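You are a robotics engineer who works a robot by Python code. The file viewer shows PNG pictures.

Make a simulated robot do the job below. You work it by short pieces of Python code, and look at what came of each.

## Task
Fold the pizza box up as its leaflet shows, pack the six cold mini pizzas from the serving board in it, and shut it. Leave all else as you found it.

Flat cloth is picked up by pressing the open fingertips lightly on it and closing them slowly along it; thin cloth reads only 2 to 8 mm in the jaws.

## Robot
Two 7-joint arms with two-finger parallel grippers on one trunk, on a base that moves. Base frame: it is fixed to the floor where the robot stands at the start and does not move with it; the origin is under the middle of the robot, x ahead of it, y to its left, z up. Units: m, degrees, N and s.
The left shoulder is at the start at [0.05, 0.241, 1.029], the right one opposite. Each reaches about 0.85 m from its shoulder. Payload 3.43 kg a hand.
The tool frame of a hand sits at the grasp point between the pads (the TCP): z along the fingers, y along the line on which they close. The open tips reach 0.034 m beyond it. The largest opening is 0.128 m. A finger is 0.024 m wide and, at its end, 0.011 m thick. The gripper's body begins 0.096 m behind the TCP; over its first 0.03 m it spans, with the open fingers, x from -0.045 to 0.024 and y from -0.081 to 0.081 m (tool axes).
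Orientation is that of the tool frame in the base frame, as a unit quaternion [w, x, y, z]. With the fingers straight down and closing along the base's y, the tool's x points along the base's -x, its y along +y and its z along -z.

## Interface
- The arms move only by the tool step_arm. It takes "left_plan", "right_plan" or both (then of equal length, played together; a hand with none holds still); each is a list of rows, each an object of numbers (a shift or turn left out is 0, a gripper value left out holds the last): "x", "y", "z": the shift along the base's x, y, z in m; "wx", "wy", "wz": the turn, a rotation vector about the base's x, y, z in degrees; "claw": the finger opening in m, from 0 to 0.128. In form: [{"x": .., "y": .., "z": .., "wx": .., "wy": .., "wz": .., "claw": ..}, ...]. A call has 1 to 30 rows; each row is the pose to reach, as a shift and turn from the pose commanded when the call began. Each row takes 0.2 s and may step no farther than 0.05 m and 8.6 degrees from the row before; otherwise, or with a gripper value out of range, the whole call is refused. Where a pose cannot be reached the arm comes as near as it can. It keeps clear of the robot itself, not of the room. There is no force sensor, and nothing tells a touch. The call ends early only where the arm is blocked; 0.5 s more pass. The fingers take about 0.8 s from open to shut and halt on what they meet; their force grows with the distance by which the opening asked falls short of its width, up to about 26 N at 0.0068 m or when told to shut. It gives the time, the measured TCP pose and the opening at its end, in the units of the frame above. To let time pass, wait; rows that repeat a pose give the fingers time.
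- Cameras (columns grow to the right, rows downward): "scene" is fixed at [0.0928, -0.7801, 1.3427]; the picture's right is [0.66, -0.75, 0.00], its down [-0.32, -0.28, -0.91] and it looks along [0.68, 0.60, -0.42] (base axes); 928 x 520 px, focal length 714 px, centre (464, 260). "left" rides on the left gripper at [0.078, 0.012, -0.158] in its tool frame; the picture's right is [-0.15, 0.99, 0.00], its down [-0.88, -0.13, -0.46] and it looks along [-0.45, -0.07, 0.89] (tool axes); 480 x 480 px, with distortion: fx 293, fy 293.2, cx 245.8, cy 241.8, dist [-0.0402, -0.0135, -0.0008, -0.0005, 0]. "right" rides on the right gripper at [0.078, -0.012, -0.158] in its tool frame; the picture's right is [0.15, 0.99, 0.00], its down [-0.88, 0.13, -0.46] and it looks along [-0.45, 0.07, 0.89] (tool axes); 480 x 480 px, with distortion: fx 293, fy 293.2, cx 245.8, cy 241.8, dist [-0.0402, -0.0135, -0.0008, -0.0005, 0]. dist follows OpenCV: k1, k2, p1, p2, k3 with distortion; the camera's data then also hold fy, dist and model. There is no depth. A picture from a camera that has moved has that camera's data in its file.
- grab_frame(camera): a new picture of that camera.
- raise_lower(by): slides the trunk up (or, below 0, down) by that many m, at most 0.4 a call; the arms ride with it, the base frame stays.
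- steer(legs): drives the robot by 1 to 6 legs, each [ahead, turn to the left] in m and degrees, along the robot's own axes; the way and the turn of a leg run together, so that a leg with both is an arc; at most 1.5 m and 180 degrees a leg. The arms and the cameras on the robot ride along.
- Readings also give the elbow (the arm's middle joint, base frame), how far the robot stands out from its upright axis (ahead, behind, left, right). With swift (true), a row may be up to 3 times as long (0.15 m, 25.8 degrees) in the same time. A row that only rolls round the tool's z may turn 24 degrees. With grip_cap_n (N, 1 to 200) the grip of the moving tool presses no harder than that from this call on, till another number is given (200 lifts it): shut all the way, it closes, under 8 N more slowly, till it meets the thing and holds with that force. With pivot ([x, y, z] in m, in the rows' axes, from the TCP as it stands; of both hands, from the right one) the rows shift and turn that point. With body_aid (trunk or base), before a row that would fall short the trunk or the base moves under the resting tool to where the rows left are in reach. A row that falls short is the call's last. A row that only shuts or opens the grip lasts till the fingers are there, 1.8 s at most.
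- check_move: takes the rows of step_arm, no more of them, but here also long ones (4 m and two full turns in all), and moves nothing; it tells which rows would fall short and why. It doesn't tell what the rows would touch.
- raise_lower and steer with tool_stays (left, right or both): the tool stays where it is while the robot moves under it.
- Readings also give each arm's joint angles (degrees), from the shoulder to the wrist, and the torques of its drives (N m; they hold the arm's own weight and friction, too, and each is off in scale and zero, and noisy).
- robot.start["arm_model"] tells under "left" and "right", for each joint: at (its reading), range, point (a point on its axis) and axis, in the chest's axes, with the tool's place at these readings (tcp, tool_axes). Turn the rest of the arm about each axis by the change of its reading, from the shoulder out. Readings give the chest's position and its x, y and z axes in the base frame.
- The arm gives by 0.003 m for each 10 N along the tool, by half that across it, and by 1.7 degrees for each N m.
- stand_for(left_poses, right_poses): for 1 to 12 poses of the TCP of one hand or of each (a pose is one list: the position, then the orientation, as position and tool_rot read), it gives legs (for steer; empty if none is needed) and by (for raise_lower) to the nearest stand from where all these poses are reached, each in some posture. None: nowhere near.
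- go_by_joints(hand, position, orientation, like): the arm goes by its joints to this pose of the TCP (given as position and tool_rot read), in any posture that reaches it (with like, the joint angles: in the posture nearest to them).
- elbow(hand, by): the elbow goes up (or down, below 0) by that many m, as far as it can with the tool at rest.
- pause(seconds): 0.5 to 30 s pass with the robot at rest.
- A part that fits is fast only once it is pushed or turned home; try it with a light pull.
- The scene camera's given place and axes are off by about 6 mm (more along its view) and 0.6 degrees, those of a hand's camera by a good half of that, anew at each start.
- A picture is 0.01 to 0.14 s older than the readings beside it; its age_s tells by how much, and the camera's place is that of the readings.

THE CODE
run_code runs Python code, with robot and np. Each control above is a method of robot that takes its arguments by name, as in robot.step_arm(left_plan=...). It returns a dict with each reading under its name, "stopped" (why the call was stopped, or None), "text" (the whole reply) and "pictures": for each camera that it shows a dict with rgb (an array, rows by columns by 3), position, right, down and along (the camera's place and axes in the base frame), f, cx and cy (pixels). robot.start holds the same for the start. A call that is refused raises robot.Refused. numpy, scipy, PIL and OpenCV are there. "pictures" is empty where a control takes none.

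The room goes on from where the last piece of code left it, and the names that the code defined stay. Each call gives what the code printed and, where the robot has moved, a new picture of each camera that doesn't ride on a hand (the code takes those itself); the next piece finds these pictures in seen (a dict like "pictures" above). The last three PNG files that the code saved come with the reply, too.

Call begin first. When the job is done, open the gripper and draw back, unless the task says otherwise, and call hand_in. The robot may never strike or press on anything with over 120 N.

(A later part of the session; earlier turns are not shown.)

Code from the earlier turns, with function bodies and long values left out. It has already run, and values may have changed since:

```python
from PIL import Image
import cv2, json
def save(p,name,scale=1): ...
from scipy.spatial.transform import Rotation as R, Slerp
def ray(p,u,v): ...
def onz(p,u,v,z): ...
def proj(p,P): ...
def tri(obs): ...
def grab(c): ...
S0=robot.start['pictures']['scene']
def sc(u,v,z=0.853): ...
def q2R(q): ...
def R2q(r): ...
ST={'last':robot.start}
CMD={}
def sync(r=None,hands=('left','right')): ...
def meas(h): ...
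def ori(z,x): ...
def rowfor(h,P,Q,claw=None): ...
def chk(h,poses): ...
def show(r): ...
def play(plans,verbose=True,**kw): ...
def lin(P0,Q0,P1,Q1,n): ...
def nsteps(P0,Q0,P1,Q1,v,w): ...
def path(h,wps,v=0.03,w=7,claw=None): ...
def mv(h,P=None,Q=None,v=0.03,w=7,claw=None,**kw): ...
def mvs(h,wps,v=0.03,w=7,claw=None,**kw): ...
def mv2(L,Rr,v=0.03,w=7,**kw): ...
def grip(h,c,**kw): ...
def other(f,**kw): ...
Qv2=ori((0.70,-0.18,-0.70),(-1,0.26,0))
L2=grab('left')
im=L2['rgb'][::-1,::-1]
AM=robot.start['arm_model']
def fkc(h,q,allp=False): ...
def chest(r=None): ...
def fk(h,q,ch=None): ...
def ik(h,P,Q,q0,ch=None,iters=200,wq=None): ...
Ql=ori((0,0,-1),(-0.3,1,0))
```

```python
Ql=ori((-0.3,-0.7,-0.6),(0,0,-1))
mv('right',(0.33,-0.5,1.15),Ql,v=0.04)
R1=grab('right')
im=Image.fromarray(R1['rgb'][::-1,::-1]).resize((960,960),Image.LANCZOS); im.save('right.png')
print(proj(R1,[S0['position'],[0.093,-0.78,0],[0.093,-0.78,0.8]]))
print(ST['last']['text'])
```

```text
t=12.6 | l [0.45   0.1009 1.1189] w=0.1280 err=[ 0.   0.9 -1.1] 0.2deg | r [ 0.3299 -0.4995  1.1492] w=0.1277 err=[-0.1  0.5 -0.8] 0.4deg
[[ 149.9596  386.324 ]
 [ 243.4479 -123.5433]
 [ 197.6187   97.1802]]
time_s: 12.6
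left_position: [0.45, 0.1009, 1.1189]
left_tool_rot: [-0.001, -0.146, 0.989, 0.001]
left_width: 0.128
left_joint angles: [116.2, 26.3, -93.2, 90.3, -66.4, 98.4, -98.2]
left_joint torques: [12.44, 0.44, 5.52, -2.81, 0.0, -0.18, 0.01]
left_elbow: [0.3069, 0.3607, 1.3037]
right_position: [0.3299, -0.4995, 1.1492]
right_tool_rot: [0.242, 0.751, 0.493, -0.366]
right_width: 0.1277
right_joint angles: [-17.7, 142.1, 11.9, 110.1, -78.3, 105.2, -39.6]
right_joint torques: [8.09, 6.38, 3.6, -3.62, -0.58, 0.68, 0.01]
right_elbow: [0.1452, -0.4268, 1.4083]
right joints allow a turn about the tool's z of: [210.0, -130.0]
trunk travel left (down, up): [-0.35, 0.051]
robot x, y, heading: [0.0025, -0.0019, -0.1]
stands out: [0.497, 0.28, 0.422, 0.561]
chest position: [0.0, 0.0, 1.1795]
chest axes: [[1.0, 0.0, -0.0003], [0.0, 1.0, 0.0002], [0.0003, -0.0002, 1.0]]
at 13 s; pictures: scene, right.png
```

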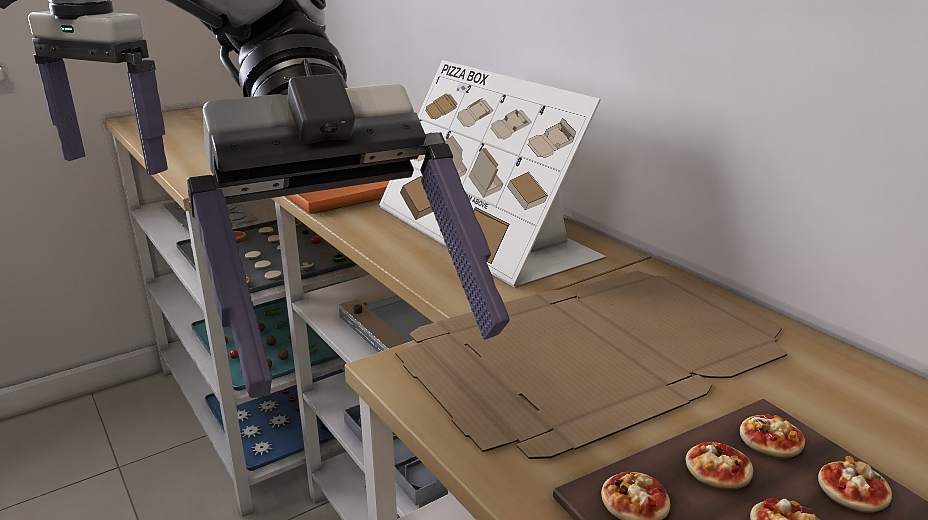

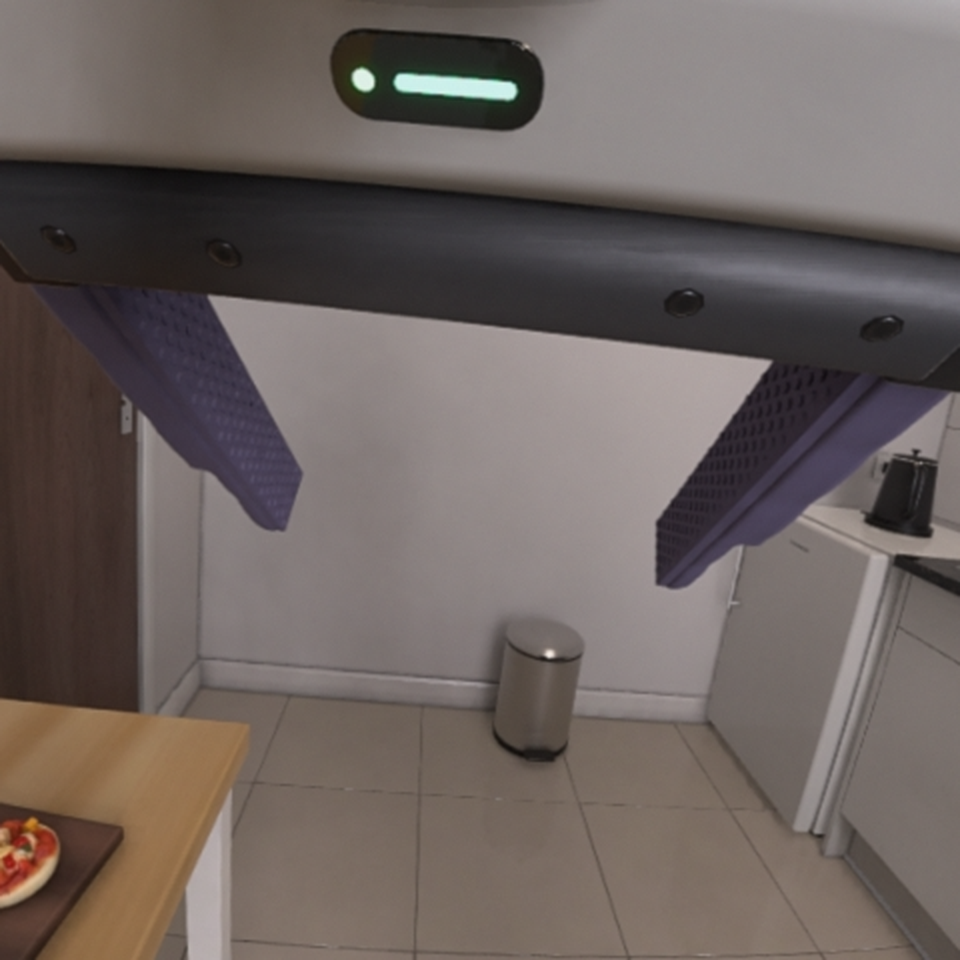

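```python
mv('right',(0.36,-0.25,1.13),ori((0,0,-1),(-1,0.5,0)),v=0.04)
r=other('steer',legs=[[0,-70.6],[0.24,0],[0,55.9]])
print(r['text'])
```

```text
t=15.9 | l [0.4499 0.1011 1.119 ] w=0.1280 err=[-0.1  1.1 -1. ] 0.2deg | r [ 0.3601 -0.2487  1.13  ] w=0.1277 err=[0.1 1.3 0. ] 0.3deg
t=23.3 | l [ 0.5341 -0.2504  1.1189] w=0.1280 err=[0. 0. 0.] 0.0deg | r [ 0.3543 -0.5652  1.1293] w=0.1277 err=[0. 0. 0.] 0.0deg
time_s: 23.3
left_position: [0.5341, -0.2504, 1.1189]
left_tool_rot: [0.0, -0.011, 1.0, 0.002]
left_width: 0.128
left_joint angles: [116.2, 26.4, -93.1, 90.4, -66.4, 98.5, -97.9]
left_joint torques: [12.83, -0.22, 5.49, -2.72, -0.09, -0.1, -0.01]
left_elbow: [0.4717, 0.0382, 1.3008]
right_position: [0.3543, -0.5652, 1.1293]
right_tool_rot: [0.001, 0.36, 0.933, -0.001]
right_width: 0.1277
right_joint angles: [-24.5, 130.6, 47.4, 115.0, -50.9, 87.4, -104.5]
right_joint torques: [8.27, 3.93, 4.78, -3.42, 0.0, -0.02, -0.03]
right_elbow: [0.0945, -0.7168, 1.3658]
trunk travel left (down, up): [-0.349, 0.052]
robot x, y, heading: [0.0755, -0.2269, -15.9]
stands out: [0.496, 0.28, 0.422, 0.54]
chest position: [0.0765, -0.226, 1.1788]
chest axes: [[0.9624, -0.2718, 0.0001], [0.2718, 0.9624, 0.0003], [-0.0001, -0.0002, 1.0]]
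at 23 s; pictures: scene
```

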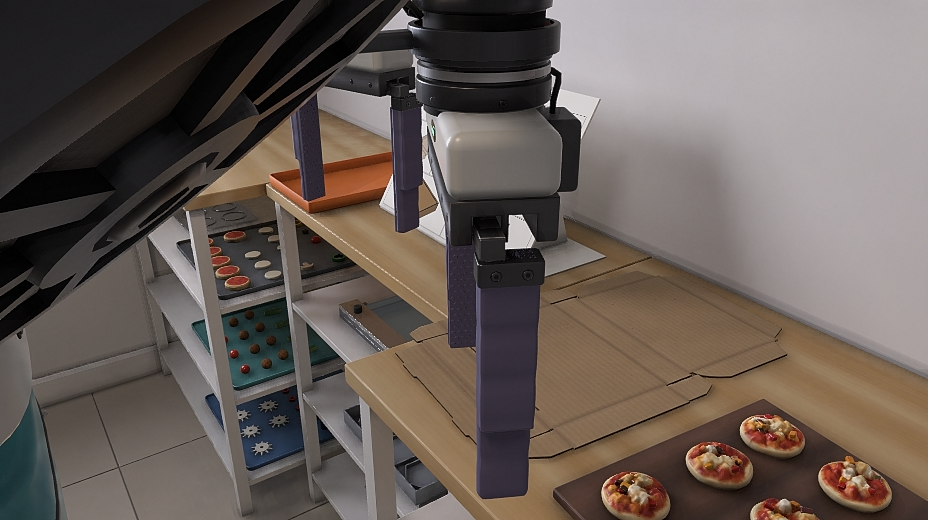

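```python
r=other('steer',legs=[[0.10,0]])
print(r['text'])
L=grab('left');Rr=grab('right')
def sv(p,name,flip=False,s=2):
    im=p['rgb'][::-1,::-1] if flip else p['rgb']
    Image.fromarray(im).resize((int(im.shape[1]*s),int(im.shape[0]*s)),Image.LANCZOS).save(name)
sv(L,'left.png',True);sv(Rr,'right.png',True)
```

```text
t=24.8 | l [ 0.63   -0.2769  1.1183] w=0.1280 err=[0. 0. 0.] 0.0deg | r [ 0.4495 -0.5899  1.1293] w=0.1277 err=[0. 0. 0.] 0.0deg
time_s: 24.8
left_position: [0.63, -0.2769, 1.1183]
left_tool_rot: [0.0, -0.011, 1.0, 0.002]
left_width: 0.128
left_joint angles: [116.2, 26.3, -93.1, 90.4, -66.4, 98.5, -97.9]
left_joint torques: [12.38, 0.91, 5.62, -2.79, -0.11, -0.14, -0.01]
left_elbow: [0.5648, 0.0109, 1.3047]
right_position: [0.4495, -0.5899, 1.1293]
right_tool_rot: [0.001, 0.36, 0.933, -0.001]
right_width: 0.1277
right_joint angles: [-24.5, 130.7, 47.4, 115.0, -50.9, 87.4, -104.5]
right_joint torques: [7.76, 4.13, 4.94, -3.77, 0.08, 0.03, -0.05]
right_elbow: [0.1877, -0.7449, 1.3657]
trunk travel left (down, up): [-0.349, 0.052]
robot x, y, heading: [0.1755, -0.2528, -15.9]
stands out: [0.497, 0.28, 0.422, 0.54]
chest position: [0.171, -0.2527, 1.1779]
chest axes: [[0.9623, -0.2719, -0.0006], [0.2719, 0.9623, 0.0], [0.0006, -0.0002, 1.0]]
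at 25 s; pictures: scene, left.png, right.png
```

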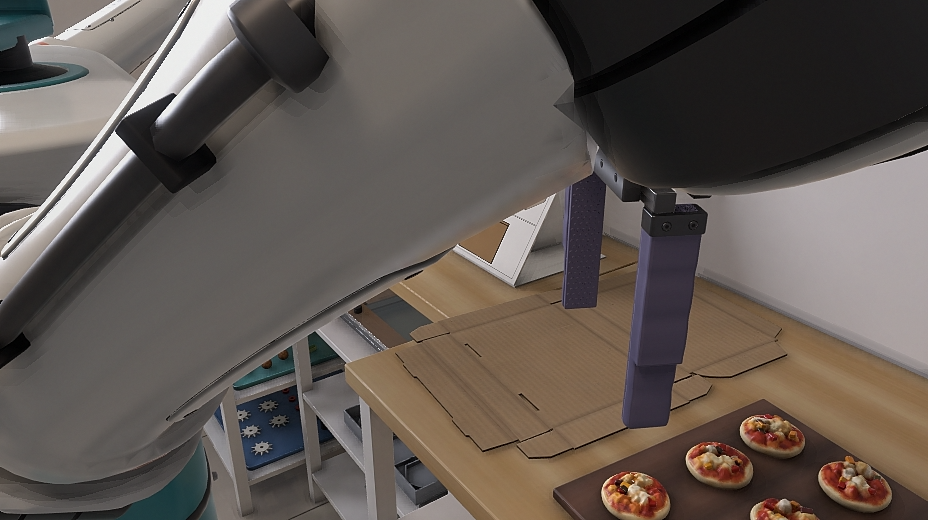

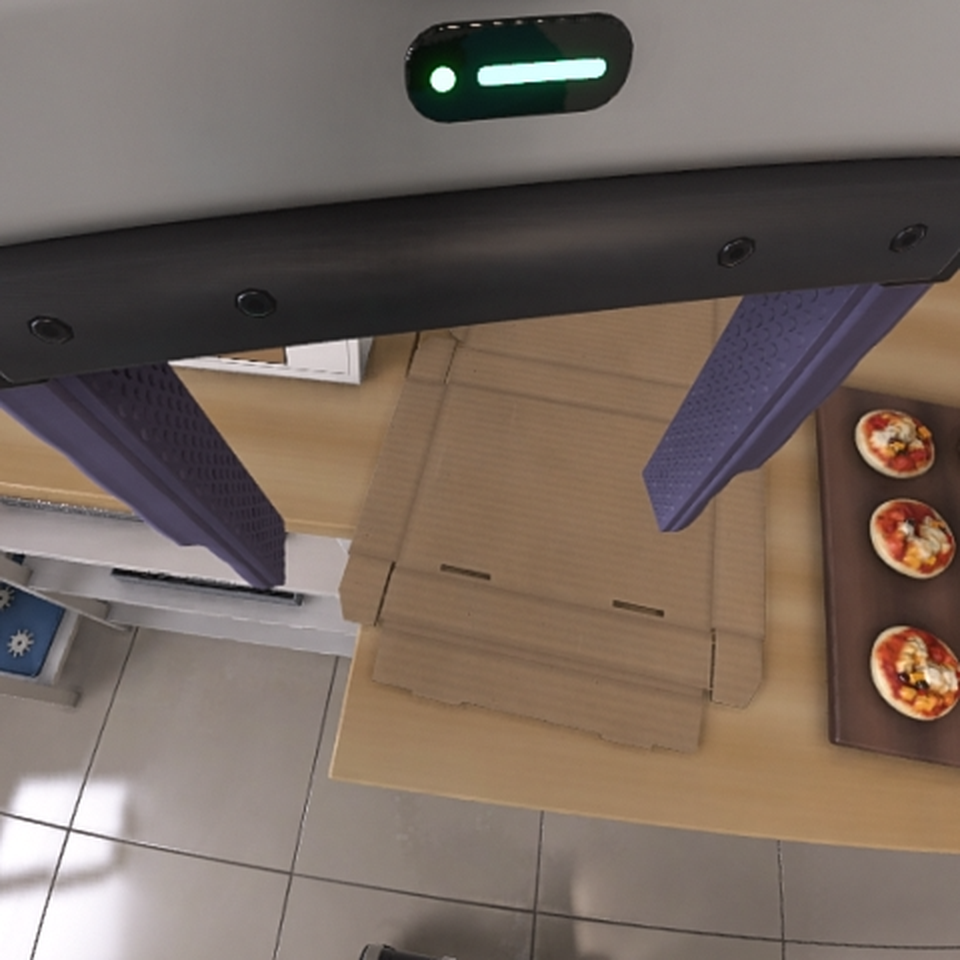

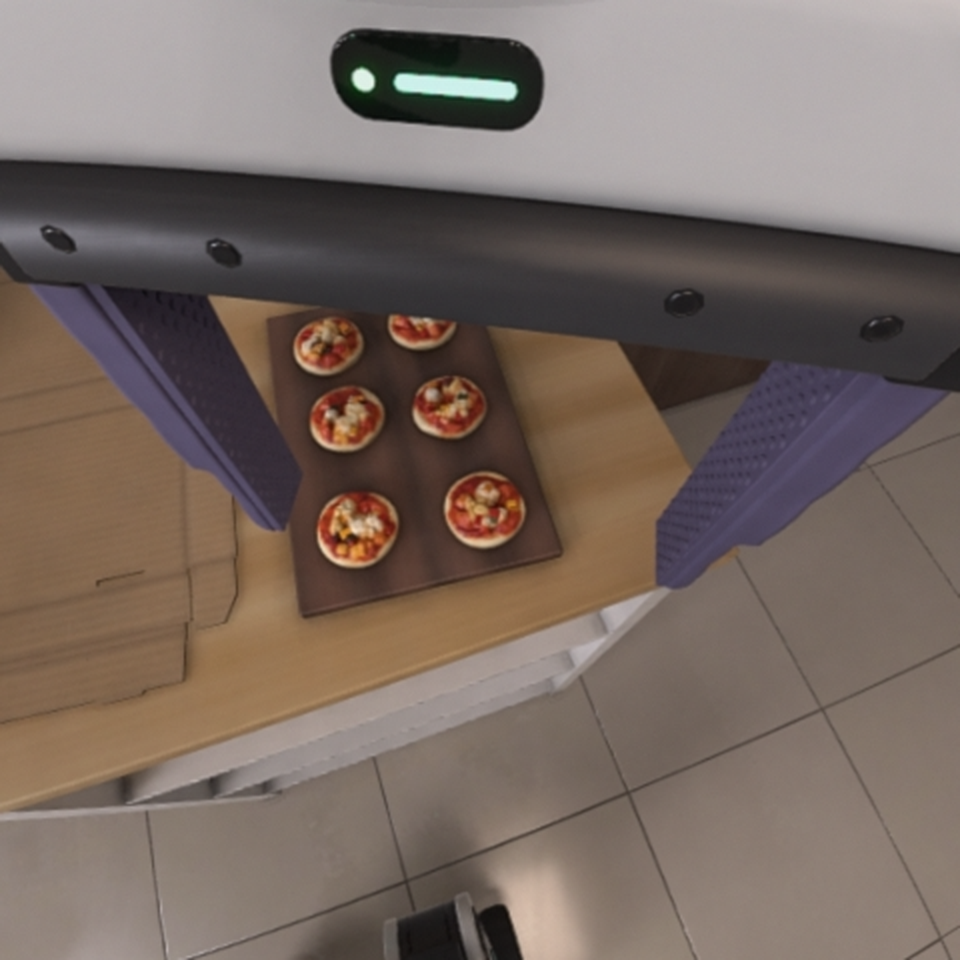

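```python
TH=np.radians(-14.7); TO=np.array([0.56,-0.178,0.0])
RT=R.from_rotvec([0,0,TH])
def T(a,b,z): return TO+RT.apply([a,b,z])
def Tv(a,b,z): return RT.apply([a,b,z])
def toT(P): return RT.inv().apply(np.array(P)-TO)
def oT(z,x): return ori(Tv(*z),Tv(*x))
def snap(h):
    r=robot.grab_frame(camera=h); p=r['pictures'][h]
    if h!='scene':
        p['hand']=h
        src=r if h+'_position' in r else ST['last']
        p['tcp']=np.array(src[h+'_position']); p['Q']=q2R(src[h+'_tool_rot'])
    return p
def ortho(p,z,a0=-0.03,a1=0.58,b0=-0.36,b1=0.1,res=0.0005,grid=False):
    A=np.arange(a1,a0,-res);B=np.arange(b1,b0,-res)
    aa,bb=np.meshgrid(A,B,indexing='ij')
    P=TO+RT.apply(np.stack([aa.ravel(),bb.ravel(),np.full(aa.size,z)],1))
    uv=proj(p,P).astype(np.float32)
    d=P-np.array(p['position']); zz=d@np.array(p['along']); bad=zz/np.linalg.norm(d,axis=1)<0.6
    uv[bad]=-100
    im=cv2.remap(p['rgb'],uv[:,0].reshape(aa.shape),uv[:,1].reshape(aa.shape),cv2.INTER_CUBIC)
    if grid:
        im=im.copy()
        for a in np.arange(np.ceil(a0/grid)*grid,a1,grid):
            y=int(round((a1-a)/res)); cv2.line(im,(0,y),(12,y),(0,255,255),1); cv2.putText(im,'%.2f'%a,(14,y+4),0,0.4,(0,255,255),1)
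            for b in np.arange(np.ceil(b0/grid)*grid,b1,grid):
                x=int(round((b1-b)/res)); cv2.drawMarker(im,(x,y),(0,255,255),cv2.MARKER_CROSS,5,1)
        for b in np.arange(np.ceil(b0/grid)*grid,b1,grid):
            x=int(round((b1-b)/res)); cv2.putText(im,'%.2f'%b,(x-15,12),0,0.4,(0,255,255),1)
    return im
print(toT(CMD['left'][0]),toT(CMD['right'][0]))
VL=[snap('left')]
for P,Q in [(T(0.20,-0.13,1.08),oT((0.1,0,-1),(-1,0,0))),(T(0.22,-0.12,1.0),oT((0.0,0,-1),(-1,-0.6,0))),(T(0.2,-0.15,1.02),oT((0.0,0,-1),(0,-1,0))),(T(0.15,-0.15,1.02),oT((0.0,0,-1),(1,-1,0)))]:
    t=chk('left',[(P,Q)]); print(t)
    if 'every' in t:
        mv('left',P,Q,v=0.04); robot.pause(seconds=0.5); VL.append(snap('left'))
print(robot.grab_frame(camera='left').keys())
Image.fromarray(np.hstack([ortho(p,0.852,res=0.001,grid=0.05) for p in VL[:3]])).save('o1.png')
Image.fromarray(np.hstack([ortho(p,0.852,res=0.001,grid=0.05) for p in VL[3:]+[S0]])).save('o2.png')
```

```text
[ 0.0928 -0.0779  1.1183] [-0.0024 -0.4265  1.1293]
every row is in reach
t=26.0 | l [ 0.7203 -0.3562  1.0806] w=0.1280 err=[-0.2 -1.7  0.6] 0.3deg | r [ 0.4495 -0.5898  1.1296] w=0.1277 err=[0.  0.1 0.3] 0.2deg
every row is in reach
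t=27.9 | l [ 0.7435 -0.349   1.0018] w=0.1280 err=[1.2 0.9 1.8] 0.1deg | r [ 0.4495 -0.5898  1.1296] w=0.1277 err=[0.  0.1 0.3] 0.0deg
every row is in reach
t=30.5 | l [ 0.7165 -0.3747  1.0205] w=0.1280 err=[ 1.1 -0.9  0.5] 0.3deg | r [ 0.4495 -0.5899  1.1295] w=0.1277 err=[0.  0.  0.2] 0.0deg
every row is in reach
t=32.8 | l [ 0.668  -0.3626  1.0204] w=0.1280 err=[ 1.  -1.4  0.4] 0.4deg | r [ 0.4495 -0.5898  1.1294] w=0.1277 err=[0.  0.1 0.1] 0.0deg
dict_keys(['stopped', 'text', 'taken', 'pictures'])
at 33 s; pictures: scene, o1.png, o2.png
```

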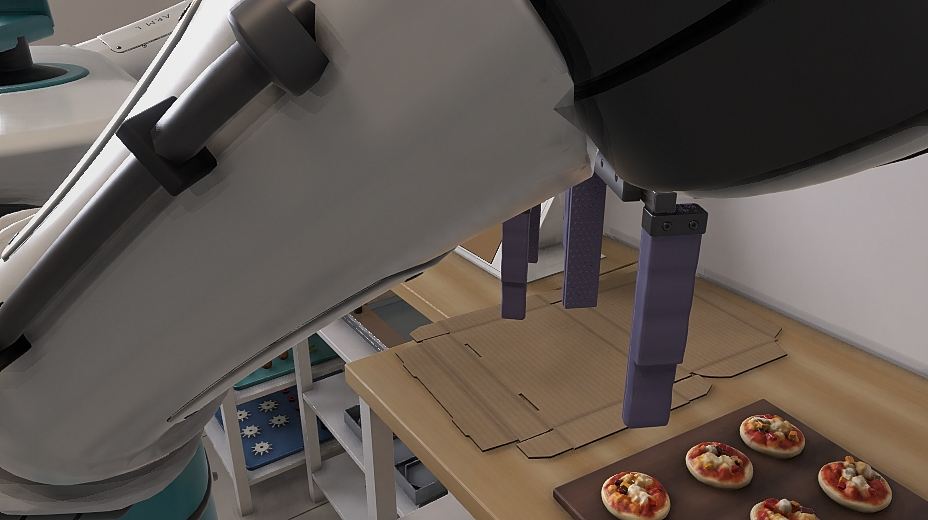

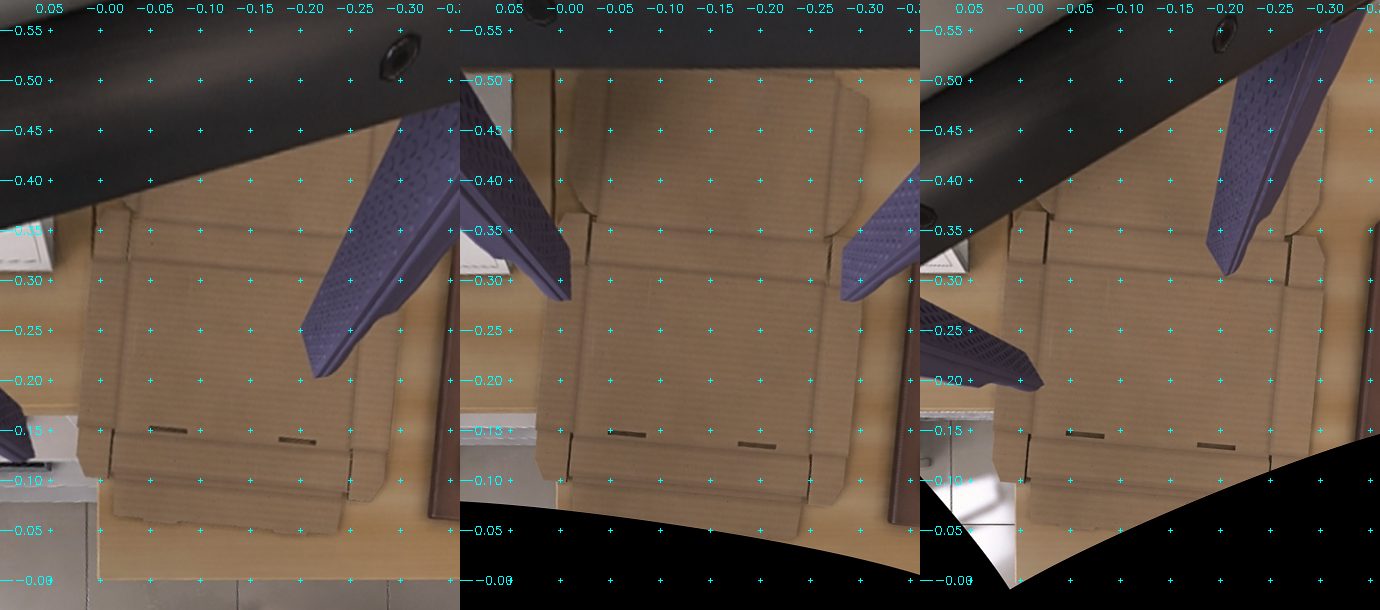

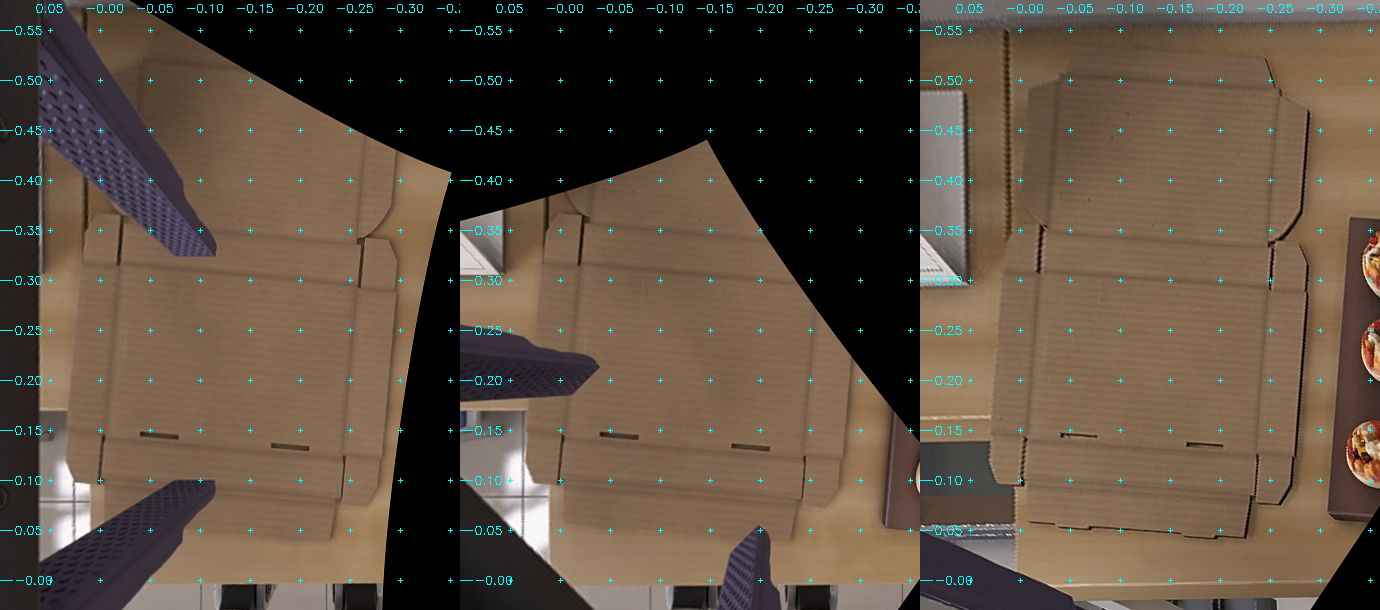

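```python
for P,Q in [(T(0.2,-0.12,0.98),oT((0.0,0,-1),(1,-0.3,0))),(T(0.2,-0.10,0.96),oT((0.0,-0.3,-1),(0,-1,0)))]:
    t=chk('left',[(P,Q)]); print(t)
    if 'every' in t:
        mv('left',P,Q,v=0.04); ST['last']=robot.pause(seconds=0.5); VL.append(snap('left'))
mv('left',T(0.08,0.15,1.08),oT((0,0,-1),(-0.3,-1,0)),v=0.04)
VR=[]
for P,Q in [(T(0.2,-0.17,1.06),oT((0.0,0,-1),(-1,0.3,0))),(T(0.24,-0.15,0.98),oT((0.1,0,-1),(-1,0.6,0))),(T(0.2,-0.15,1.02),oT((0.0,0,-1),(0,1,0))),(T(0.2,-0.17,0.96),oT((0.0,0.3,-1),(0,1,0))),(T(0.17,-0.15,1.02),oT((0.0,0,-1),(1,1,0))),(T(0.2,-0.13,0.98),oT((0.0,0,-1),(1,0.3,0)))]:
    t=chk('right',[(P,Q)]); print(t)
    if 'every' in t:
        mv('right',P,Q,v=0.04); ST['last']=robot.pause(seconds=0.5); VR.append(snap('right'))
Image.fromarray(np.hstack([ortho(p,0.852,res=0.001,grid=0.05) for p in VR[:3]])).save('o1.png')
Image.fromarray(np.hstack([ortho(p,0.852,res=0.001,grid=0.05) for p in VR[3:]+VL[5:]])).save('o2.png')
```

```text
every row is in reach
t=34.8 | l [ 0.7236 -0.3443  0.9808] w=0.1280 err=[0.6 0.5 0.8] 0.3deg | r [ 0.4494 -0.5898  1.1296] w=0.1277 err=[-0.1  0.1  0.3] 0.0deg
every row is in reach
t=37.8 | l [ 0.7293 -0.3259  0.9598] w=0.1280 err=[ 1.2 -0.4 -0.2] 0.3deg | r [ 0.4495 -0.5898  1.1295] w=0.1277 err=[0.  0.1 0.2] 0.0deg
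t=40.4 | l [ 0.6766 -0.0535  1.0811] w=0.1280 err=[ 1.2 -0.3  1.1] 0.4deg | r [ 0.4496 -0.5898  1.1295] w=0.1277 err=[0.1 0.1 0.2] 0.0deg
right hand would fall short: row 1 (row 1: joint 2 at its end (1 is at the shoulder); short by 0.189 m and 7.0 degrees; another posture of the arm reaches the last pose; with body_aid the robot looks for a place from which the rows are in reach)
right hand would fall short: row 1 (row 1: joint 1, 2 at its end (1 is at the shoulder); short by 0.232 m and 3.0 degrees; another posture of the arm reaches the last pose; with body_aid the robot looks for a place from which the rows are in reach)
right hand would fall short: row 1 (row 1: joint 1, 2 at its end (1 is at the shoulder); short by 0.208 m and 36.0 degrees; another posture of the arm reaches the last pose; with body_aid the robot looks for a place from which the rows are in reach)
right hand would fall short: row 1 (row 1: joint 1, 2 at its end (1 is at the shoulder); short by 0.174 m and 30.0 degrees; another posture of the arm reaches the last pose; with body_aid the robot looks for a place from which the rows are in reach)
right hand would fall short: row 1 (row 1: joint 1, 2 at its end (1 is at the shoulder); short by 0.192 m and 60.0 degrees; another posture of the arm reaches the last pose; with body_aid the robot looks for a place from which the rows are in reach)
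right hand would fall short: row 1 (row 1: joint 1, 2 at its end (1 is at the shoulder); short by 0.231 m and 80.0 degrees; another posture of the arm reaches the last pose; with body_aid the robot looks for a place from which the rows are in reach)
Traceback (most recent call last):
  File "code14", line 12, in <module>
    Image.fromarray(np.hstack([ortho(p,0.852,res=0.001,grid=0.05) for p in VR[:3]])).save('o1.png')
                    ~~~~~~~~~^^^^^^^^^^^^^^^^^^^^^^^^^^^^^^^^^^^^^^^^^^^^^^^^^^^^^^
ValueError: need at least one array to concatenate
at 40 s; pictures: scene
```

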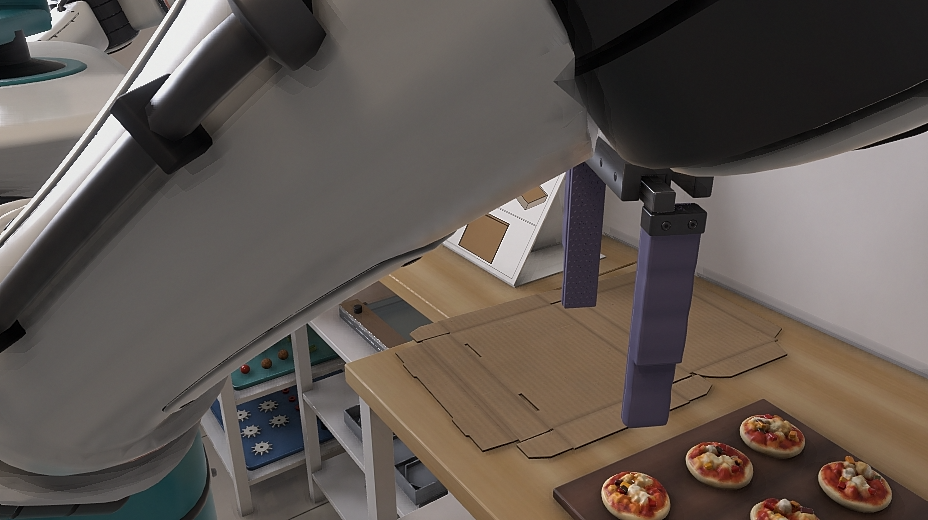

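```python
def gbj(h,P,Q,like=None):
    kw=dict(hand=h,position=[float(x) for x in P],orientation=R2q(Q))
    if like is not None: kw['like']=[float(x) for x in like]
    r=robot.go_by_joints(**kw); ST['last']=r; CMD[h]=[np.array(P,float),Q]; show(r); print(h,r[h+'_joint angles'])
    if r.get('stopped'): print(r['text']); sync(r,(h,)); raise RuntimeError('stopped')
    return r
P=T(0.10,-0.36,1.12);Q=oT((0,0,-1),(-1,0.3,0))
q,e=ik('right',P,Q,[110,30,-93,90,-66,98,-98]);print(q,e)
gbj('right',P,Q,q)
print(ST['last']['text'])
```

```text
[ 114.4797   37.6509  -92.0158   92.8367  -69.7747  101.7925 -107.421 ] 6.174119736155851e-05
Traceback (most recent call last):
  File "code15", line 10, in <module>
    gbj('right',P,Q,q)
    ~~~^^^^^^^^^^^^^^^
  File "code15", line 5, in gbj
    r=robot.go_by_joints(**kw); ST['last']=r; CMD[h]=[np.array(P,float),Q]; show(r); print(h,r[h+'_joint angles'])
Refused: it found no way there; nothing moved
at 40 s; pictures: scene
```

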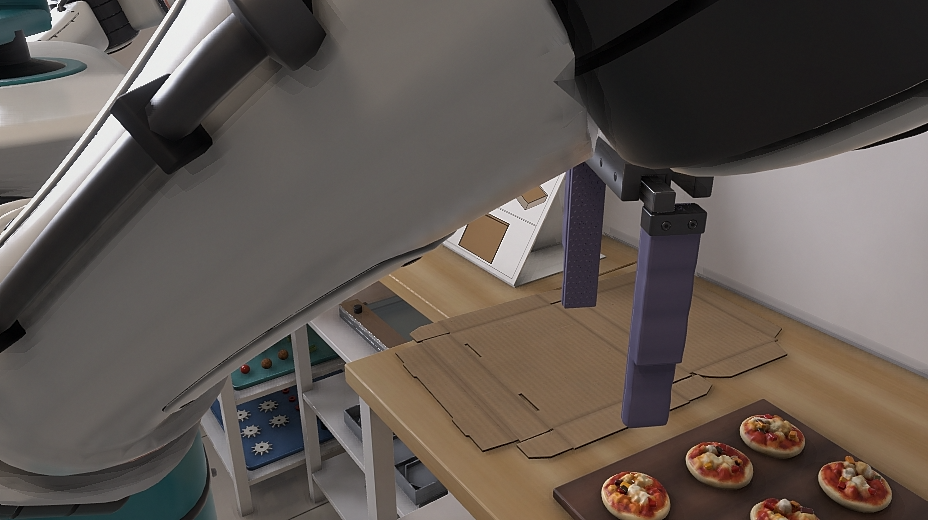

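```python
qs=[ST['last']['right_joint angles'],[-10,100,25,105,-75,90,-120],[45,90,-30,105,-80,90,-120],[100,75,-85,105,-75,95,-120],list(q)]
for qa,qb in zip(qs[:-1],qs[1:]):
    for t in (0,0.33,0.66,1):
        qq=np.array(qa)*(1-t)+np.array(qb)*t
        p,Rm,pts,_=fk('right',qq); print(np.round(qq),toT(p),RT.inv().apply(Rm[:,2]),toT(pts[3]))
```

```text
[ -25.  130.   47.  115.  -51.   87. -104.] [-0.0014 -0.4283  1.1302] [ 0.0042 -0.0008 -1.    ] [-0.2142 -0.6416  1.3692]
[ -20.  120.   40.  112.  -59.   88. -109.] [ 0.0253 -0.4982  1.1294] [ 0.0962  0.036  -0.9947] [-0.2445 -0.6757  1.3347]
[ -15.  110.   33.  109.  -67.   89. -115.] [ 0.0373 -0.5658  1.1113] [ 0.1556  0.0611 -0.9859] [-0.2697 -0.7013  1.2915]
[ -10.  100.   25.  105.  -75.   90. -120.] [ 0.039  -0.6238  1.0732] [ 0.1816  0.0858 -0.9796] [-0.2882 -0.7179  1.2399]
[ -10  100   25  105  -75   90 -120] [ 0.039  -0.6238  1.0732] [ 0.1816  0.0858 -0.9796] [-0.2882 -0.7179  1.2399]
[   8.   97.    7.  105.  -77.   90. -120.] [ 0.0313 -0.6401  1.0622] [ 0.1987  0.1041 -0.9745] [-0.3027 -0.7214  1.2228]
[  26.   93.  -11.  105.  -78.   90. -120.] [ 0.0312 -0.6421  1.0483] [ 0.2096  0.1352 -0.9684] [-0.3058 -0.7234  1.2035]
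[  45   90  -30  105  -80   90 -120] [ 0.039  -0.6323  1.0361] [ 0.2144  0.1636 -0.9629] [-0.2976 -0.7239  1.187 ]
[  45   90  -30  105  -80   90 -120] [ 0.039  -0.6323  1.0361] [ 0.2144  0.1636 -0.9629] [-0.2976 -0.7239  1.187 ]
[  63.   85.  -48.  105.  -78.   92. -120.] [ 0.0461 -0.5946  1.0278] [ 0.164   0.2349 -0.9581] [-0.2738 -0.7219  1.175 ]
[  81.   80.  -66.  105.  -77.   93. -120.] [ 0.0529 -0.5591  1.0303] [ 0.1056  0.2509 -0.9623] [-0.2451 -0.7171  1.179 ]
[ 100   75  -85  105  -75   95 -120] [ 0.0559 -0.5348  1.0419] [ 0.0514  0.2006 -0.9783] [-0.219  -0.7096  1.2008]
[ 100.   75.  -85.  105.  -75.   95. -120.] [ 0.0559 -0.5348  1.0419] [ 0.0514  0.2006 -0.9783] [-0.219  -0.7096  1.2008]
[ 105.   63.  -87.  101.  -73.   97. -116.] [ 0.0818 -0.4778  1.0675] [ 0.0188  0.166  -0.986 ] [-0.1616 -0.6827  1.2235]
[ 110.   50.  -90.   97.  -72.   99. -112.] [ 0.0964 -0.4196  1.0941] [-0.0007  0.0985 -0.9951] [-0.1145 -0.6432  1.2533]
[ 114.   38.  -92.   93.  -70.  102. -107.] [ 0.1  -0.36  1.12] [ 0.0001 -0.0001 -1.    ] [-0.0796 -0.5915  1.2879]
at 40 s; pictures: none, as the robot has not moved
```

```python
def goq(h,q):
    p,Rm,_,_=fk(h,q); return gbj(h,p,R.from_matrix(Rm),q)
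for qq in qs[1:]: goq('right',qq)
VR=[]
for P,Q in [(T(0.2,-0.17,1.06),oT((0.0,0,-1),(-1,0.3,0))),(T(0.24,-0.15,0.98),oT((0.1,0,-1),(-1,0.6,0))),(T(0.2,-0.15,1.02),oT((0.0,0,-1),(0,1,0))),(T(0.2,-0.17,0.96),oT((0.0,0.3,-1),(0,1,0))),(T(0.17,-0.15,1.02),oT((0.0,0,-1),(1,1,0))),(T(0.2,-0.13,0.98),oT((0.0,0,-1),(1,0.3,0)))]:
    t=chk('right',[(P,Q)]); print(t)
    if 'every' in t:
        mv('right',P,Q,v=0.04); ST['last']=robot.pause(seconds=0.5); VR.append(snap('right'))
Image.fromarray(np.hstack([ortho(p,0.852,res=0.001,grid=0.05) for p in VR[:3]])).save('o1.png')
Image.fromarray(np.hstack([ortho(p,0.852,res=0.001,grid=0.05) for p in VR[3:]+VL[5:]])).save('o2.png')
```

```text
t=42.0 | l [ 0.6769 -0.0533  1.0812] w=0.1280 err=[ 1.5 -0.1  1.2] 0.2deg | r [ 0.4392 -0.792   1.0737] w=0.1277 err=[-0.3 -0.7  0.5] 0.4deg
right [-8.8, 100.5, 23.2, 104.7, -74.4, 89.3, -120.3]
t=44.6 | l [ 0.6768 -0.0535  1.0808] w=0.1280 err=[ 1.4 -0.3  0.8] 0.2deg | r [ 0.4381 -0.7975  1.0372] w=0.1277 err=[0.7 0.8 0.7] 0.3deg
right [23.5, 90.0, -8.5, 105.0, -80.0, 89.8, -120.0]
t=47.7 | l [ 0.6762 -0.0544  1.0796] w=0.1280 err=[ 0.8 -1.2 -0.4] 0.2deg | r [ 0.4795 -0.7078  1.0403] w=0.1277 err=[ 1.   0.6 -1.6] 0.2deg
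right [90.9, 74.7, -75.0, 105.3, -77.0, 96.7, -119.3]
t=49.5 | l [ 0.6769 -0.0535  1.0817] w=0.1280 err=[ 1.5 -0.3  1.7] 0.2deg | r [ 0.5662 -0.5521  1.1215] w=0.1277 err=[ 0.8 -0.9 -1.1] 0.2deg
right [115.5, 37.6, -93.8, 92.9, -69.3, 100.7, -107.6]
every row is in reach
t=51.2 | l [ 0.6768 -0.0535  1.0817] w=0.1280 err=[ 1.4 -0.3  1.7] 0.2deg | r [ 0.7097 -0.3935  1.0605] w=0.1277 err=[-0.6 -0.3  0.5] 0.3deg
every row is in reach
t=52.8 | l [ 0.6768 -0.0534  1.0817] w=0.1280 err=[ 1.4 -0.2  1.7] 0.2deg | r [ 0.7523 -0.3847  0.9794] w=0.1277 err=[-1.8 -0.7 -0.6] 0.2deg
every row is in reach
t=55.5 | l [ 0.6769 -0.0532  1.0817] w=0.1280 err=[1.5 0.  1.7] 0.2deg | r [ 0.7172 -0.3735  1.019 ] w=0.1277 err=[ 1.8  0.3 -1. ] 0.1deg
every row is in reach
t=57.1 | l [ 0.6767 -0.0532  1.0816] w=0.1280 err=[1.3 0.  1.6] 0.2deg | r [ 0.7105 -0.3942  0.9615] w=0.1277 err=[ 0.2 -1.   1.5] 0.2deg
every row is in reach
t=59.4 | l [ 0.6768 -0.0534  1.0816] w=0.1280 err=[ 1.4 -0.2  1.6] 0.2deg | r [ 0.687  -0.3662  1.0205] w=0.1277 err=[0.6 0.  0.5] 0.3deg
every row is in reach
t=61.3 | l [ 0.6769 -0.0535  1.0816] w=0.1280 err=[ 1.5 -0.3  1.6] 0.2deg | r [ 0.7208 -0.3538  0.9795] w=0.1277 err=[ 0.3  0.7 -0.5] 0.2deg
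at 62 s; pictures: scene, o1.png
```

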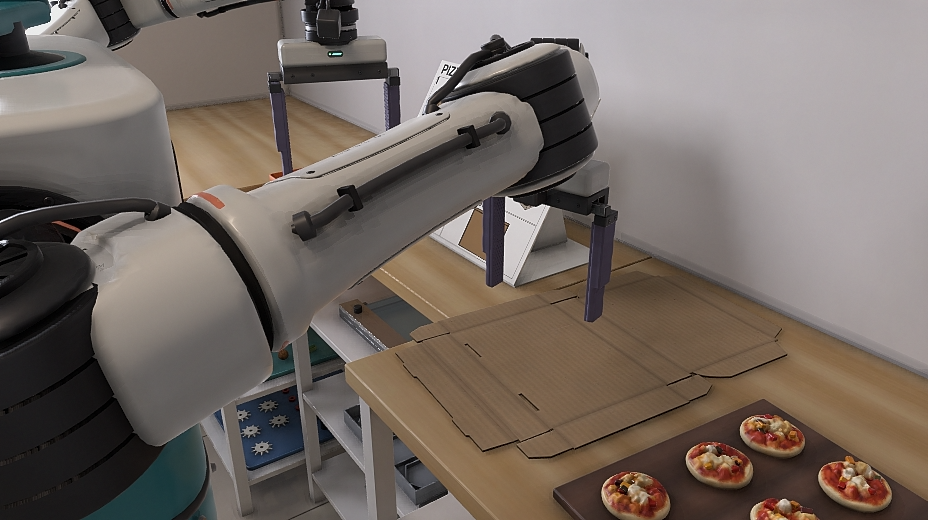

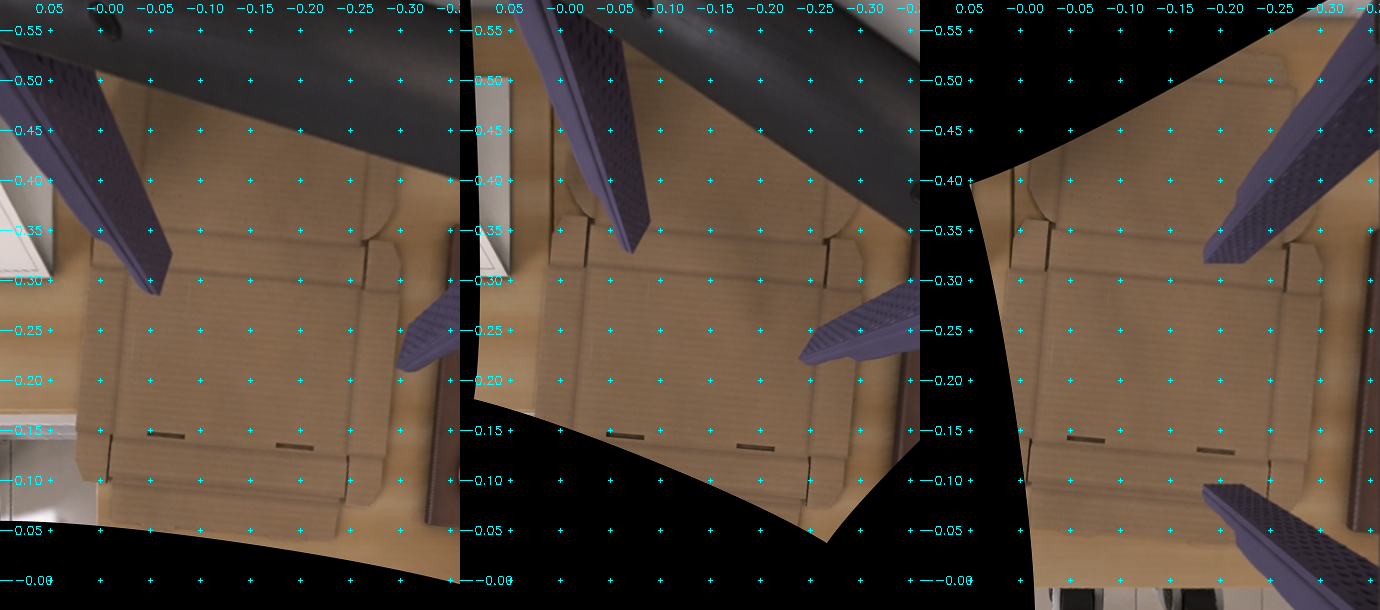

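```python
from scipy.optimize import least_squares
feats=[(0.146,-0.066),(0.134,-0.197),(0.140,-0.011),(0.120,-0.25),(0.320,-0.027),(0.300,-0.268),(0.360,-0.031),(0.343,-0.27),(0.09,-0.247)]
ref=VL[1]; res=0.0005; Z0=0.855
def patch(p,a,b,r,z=Z0):
    im=ortho(p,z,a-r,a+r,b-r,b+r,res); return im
def gray(im):
    g=cv2.cvtColor(im,cv2.COLOR_RGB2GRAY).astype(np.float32); return cv2.GaussianBlur(g,(0,0),1.5)-cv2.GaussianBlur(g,(0,0),10)
views=VL+VR+[S0]; OBS=[]
for j,(a,b) in enumerate(feats):
    rr=0.026 if j<2 else 0.016
    t=gray(patch(ref,a,b,rr)); s=''
    for i,p in enumerate(views):
        im=patch(p,a,b,rr+0.014)
        m=cv2.matchTemplate(gray(im),t,cv2.TM_CCOEFF_NORMED)
        _,mx,_,(x,y)=cv2.minMaxLoc(m)
        sub=im[y:y+t.shape[0],x:x+t.shape[1]].astype(int)
        okc=((sub[...,2]>sub[...,0]+3)|(sub.sum(-1)<10)).mean()<0.02
        if mx>0.7 and okc and 0<x<m.shape[1]-1 and 0<y<m.shape[0]-1:
            dx=0.5*(m[y,x-1]-m[y,x+1])/(m[y,x-1]-2*m[y,x]+m[y,x+1]);dy=0.5*(m[y-1,x]-m[y+1,x])/(m[y-1,x]-2*m[y,x]+m[y+1,x])
            aa=a+0.014-(y+dy)*res; bb=b+0.014-(x+dx)*res
            OBS.append((i,j,proj(p,T(aa,bb,Z0))[0])); s+=' %d:%.2f'%(i,mx)
    print(j,s)
def corr(p,c):
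    M=np.stack([p['right'],p['down'],p['along']],1)
    q=dict(p); q['position']=np.array(p['position'])+M@c[:3]
    M2=M@R.from_rotvec(c[3:]).as_matrix(); q['right'],q['down'],q['along']=M2.T
    return q
def cidx(p): return {'left':0,'right':1}.get(p.get('hand'),2)
def resid(x):
    C=x[:18].reshape(3,6); z=x[18]; F=x[19:].reshape(-1,2); r=[]
    cv=[corr(p,C[cidx(p)]) for p in views]
    for i,j,uv in OBS: r+=list((proj(cv[i],T(F[j,0],F[j,1],z))[0]-uv)/0.5)
    for k,(sp,sr) in enumerate([(0.003,0.006),(0.003,0.006),(0.006,0.01)]): r+=list(C[k,:3]/sp)+list(C[k,3:]/sr)
    return np.array(r)
x0=np.r_[np.zeros(18),Z0,np.ravel(feats)]
sol=least_squares(resid,x0,loss='soft_l1',x_scale=0.001)
C=sol.x[:18].reshape(3,6);print(C[:,:3]*1000,np.degrees(C[:,3:]),sol.x[18],sol.x[19:].reshape(-1,2))
r=resid(sol.x)[:2*len(OBS)].reshape(-1,2)*0.5;print(np.sqrt((r**2).mean()),np.sqrt((resid(x0)[:2*len(OBS)]**2).mean())*0.5)
for i in range(len(views)):
    k=[n for n,o in enumerate(OBS) if o[0]==i]
    if k: print(i,len(k),r[k].mean(0),r[k].std(0))
```

```text
0  0:0.98 1:1.00 2:0.98 3:0.98 4:0.98 5:0.98 6:0.96 7:0.99 9:0.99 10:0.99 11:0.98 12:0.72 13:0.75
1  0:0.96 1:1.00 2:0.98 3:0.98 4:0.98 6:0.98 7:0.98 8:0.98 9:0.98 10:0.79 11:0.98 12:0.98 13:0.85
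2  0:0.97 1:1.00 2:0.98 3:0.98 4:0.98 5:0.96 7:0.99 10:0.91 11:0.99 12:0.88 13:0.93
3  0:0.94 1:1.00 3:0.99 4:0.98 6:0.99 7:0.98 8:0.99 9:0.98 10:0.98 11:0.98 12:0.96 13:0.95
4  0:0.80 1:0.89 2:0.96 3:0.95 4:0.95 5:0.95 6:0.94 8:0.96 9:0.95 10:0.95 13:0.89
5  2:0.76 3:0.76 6:0.75 7:0.81 8:0.74 9:0.79 11:0.73 12:0.77 13:0.71
6  0:0.78 1:1.00 2:0.97 4:0.97 5:0.96 8:0.98 9:0.98 10:0.98 13:0.85
7  1:0.99 2:0.89 3:0.87 6:0.86 7:0.88 8:0.85 11:0.85 12:0.84
8  0:0.93 1:0.99 3:0.96 4:0.96 6:0.97 7:0.95 8:0.97 10:0.75 11:0.94 12:0.94 13:0.83
[[ 1.0331  1.1183  4.113 ]
 [ 2.9784  0.8662  0.9544]
 [-2.74   -1.5957 -0.7913]] [[ 0.5311  0.1911 -0.2071]
 [ 0.115  -0.0764 -0.2764]
 [ 0.2548  0.5261  0.2466]] 0.8627062800547923 [[ 0.1445 -0.066 ]
 [ 0.1335 -0.1929]
 [ 0.1385 -0.0126]
 [ 0.1204 -0.2442]
 [ 0.3125 -0.0274]
 [ 0.2936 -0.2597]
 [ 0.3509 -0.0311]
 [ 0.3348 -0.2613]
 [ 0.0915 -0.2416]]
1.4834303188480913 3.782157123951053
0 7 [-0.4065 -0.0086] [0.3001 0.2205]
1 8 [ 0.203  -0.1578] [0.2309 0.2391]
2 7 [ 0.7887 -0.091 ] [0.2752 0.1079]
3 8 [-0.1865 -0.2791] [0.2231 0.24  ]
4 7 [0.0276 0.6196] [0.268  0.2477]
5 4 [-0.0111  0.252 ] [0.2002 0.0512]
6 7 [-0.266 -0.032] [0.2348 0.1382]
7 7 [0.0253 0.1107] [0.1759 0.1338]
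8 7 [-0.7084  0.3811] [1.1038 1.9382]
9 6 [0.2886 0.281 ] [0.2726 0.2779]
10 7 [-1.0812 -0.4344] [5.6659 1.2189]
11 7 [-0.2784  0.2406] [0.1906 0.1737]
12 7 [ 0.0477 -0.4362] [0.1713 0.2573]
13 8 [-1.2021  0.3697] [3.468  1.2709]
at 62 s; pictures: none, as the robot has not moved
```

```python
keep=np.linalg.norm(r,axis=1)<1.8
OBS=[o for o,k in zip(OBS,keep) if k]
sol=least_squares(resid,sol.x,loss='soft_l1',x_scale=0.001)
C=sol.x[:18].reshape(3,6);print(C[:,:3]*1000,np.degrees(C[:,3:]),sol.x[18],sol.x[19:].reshape(-1,2))
r=resid(sol.x)[:2*len(OBS)].reshape(-1,2)*0.5;print(np.sqrt((r**2).mean()))
CAL=C.copy(); ZB=sol.x[18]
def cs(h): return corr(snap(h),CAL[{'left':0,'right':1,'scene':2}[h]])
cv_=[corr(p,CAL[cidx(p)]) for p in views]
ims=np.array([ortho(p,ZB,0.0,0.56,-0.34,0.06,0.0005) for p in cv_[:-1]]).astype(np.float32)
bad=(ims[...,2]>ims[...,0]-8)|(ims.sum(-1)<10)
bad=np.array([cv2.dilate(b.astype(np.uint8),np.ones((9,9))) for b in bad])>0
w=(~bad).astype(np.float32); w=np.array([cv2.GaussianBlur(x,(0,0),6)**4*x for x in w])+1e-6
avg=(ims*w[...,None]).sum(0)/w.sum(0)[...,None]
Image.fromarray(avg.astype(np.uint8)).save('map.png')
Image.fromarray(ortho(cv_[-1],ZB,0.0,0.56,-0.34,0.06,0.0005,0.05)).save('map2.png')
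```

```text
[[ 0.9372  1.3554  3.7037]
 [ 3.259   0.9329  0.6019]
 [-1.1102 -2.7847 -0.1582]] [[ 0.5406  0.2043 -0.1898]
 [ 0.1082 -0.1262 -0.2821]
 [ 0.1995  0.4395  0.2666]] 0.8629888902817043 [[ 0.1445 -0.0659]
 [ 0.1335 -0.1929]
 [ 0.1386 -0.0125]
 [ 0.1204 -0.2443]
 [ 0.3125 -0.0274]
 [ 0.2937 -0.2596]
 [ 0.3511 -0.031 ]
 [ 0.3348 -0.2614]
 [ 0.0912 -0.2415]]
0.4536944943080506
at 62 s; pictures: map.png, map2.png
```

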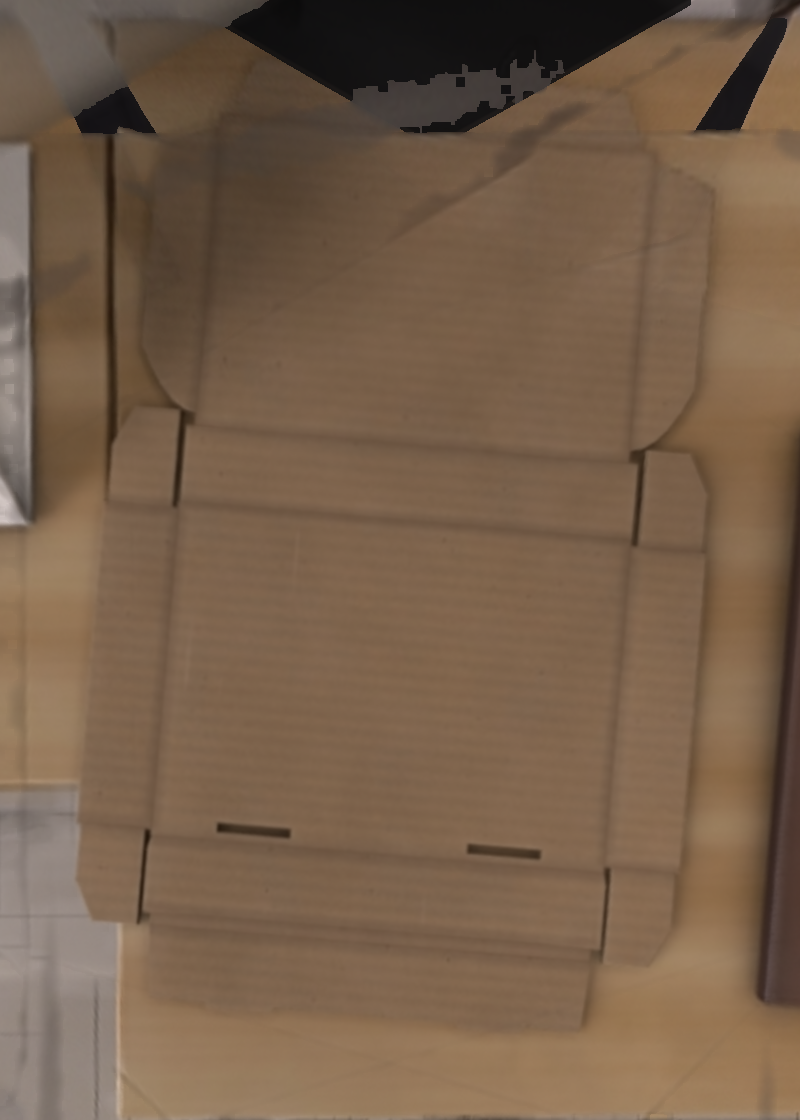

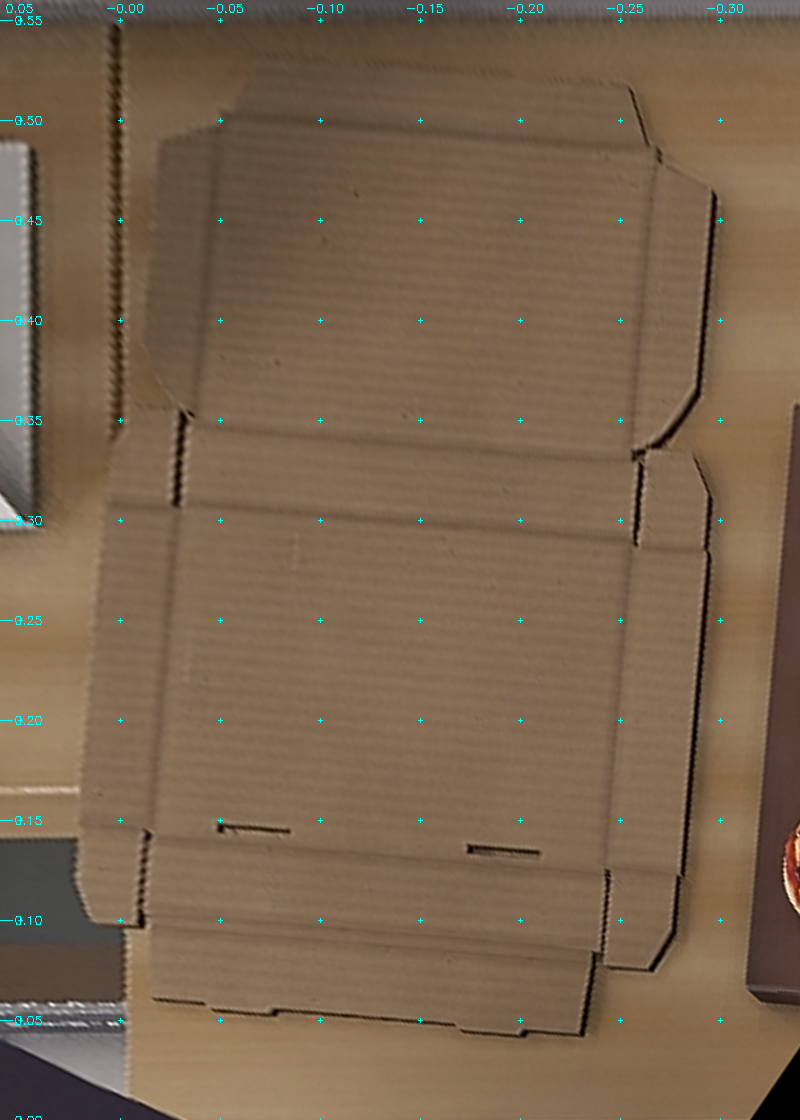

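```python
Qa=oT((0.75,0.35,-0.55),(0,0,-1))
wps=[(T(0.15,-0.2,1.0),oT((0,0,-1),(0,1,0))),(T(0.12,-0.22,1.0),oT((0,0,-1),(-1,0.3,0))),(T(0.12,-0.2,0.925),Qa)]
print(chk('right',wps))
```

```text
every row is in reach
at 62 s; pictures: scene
```

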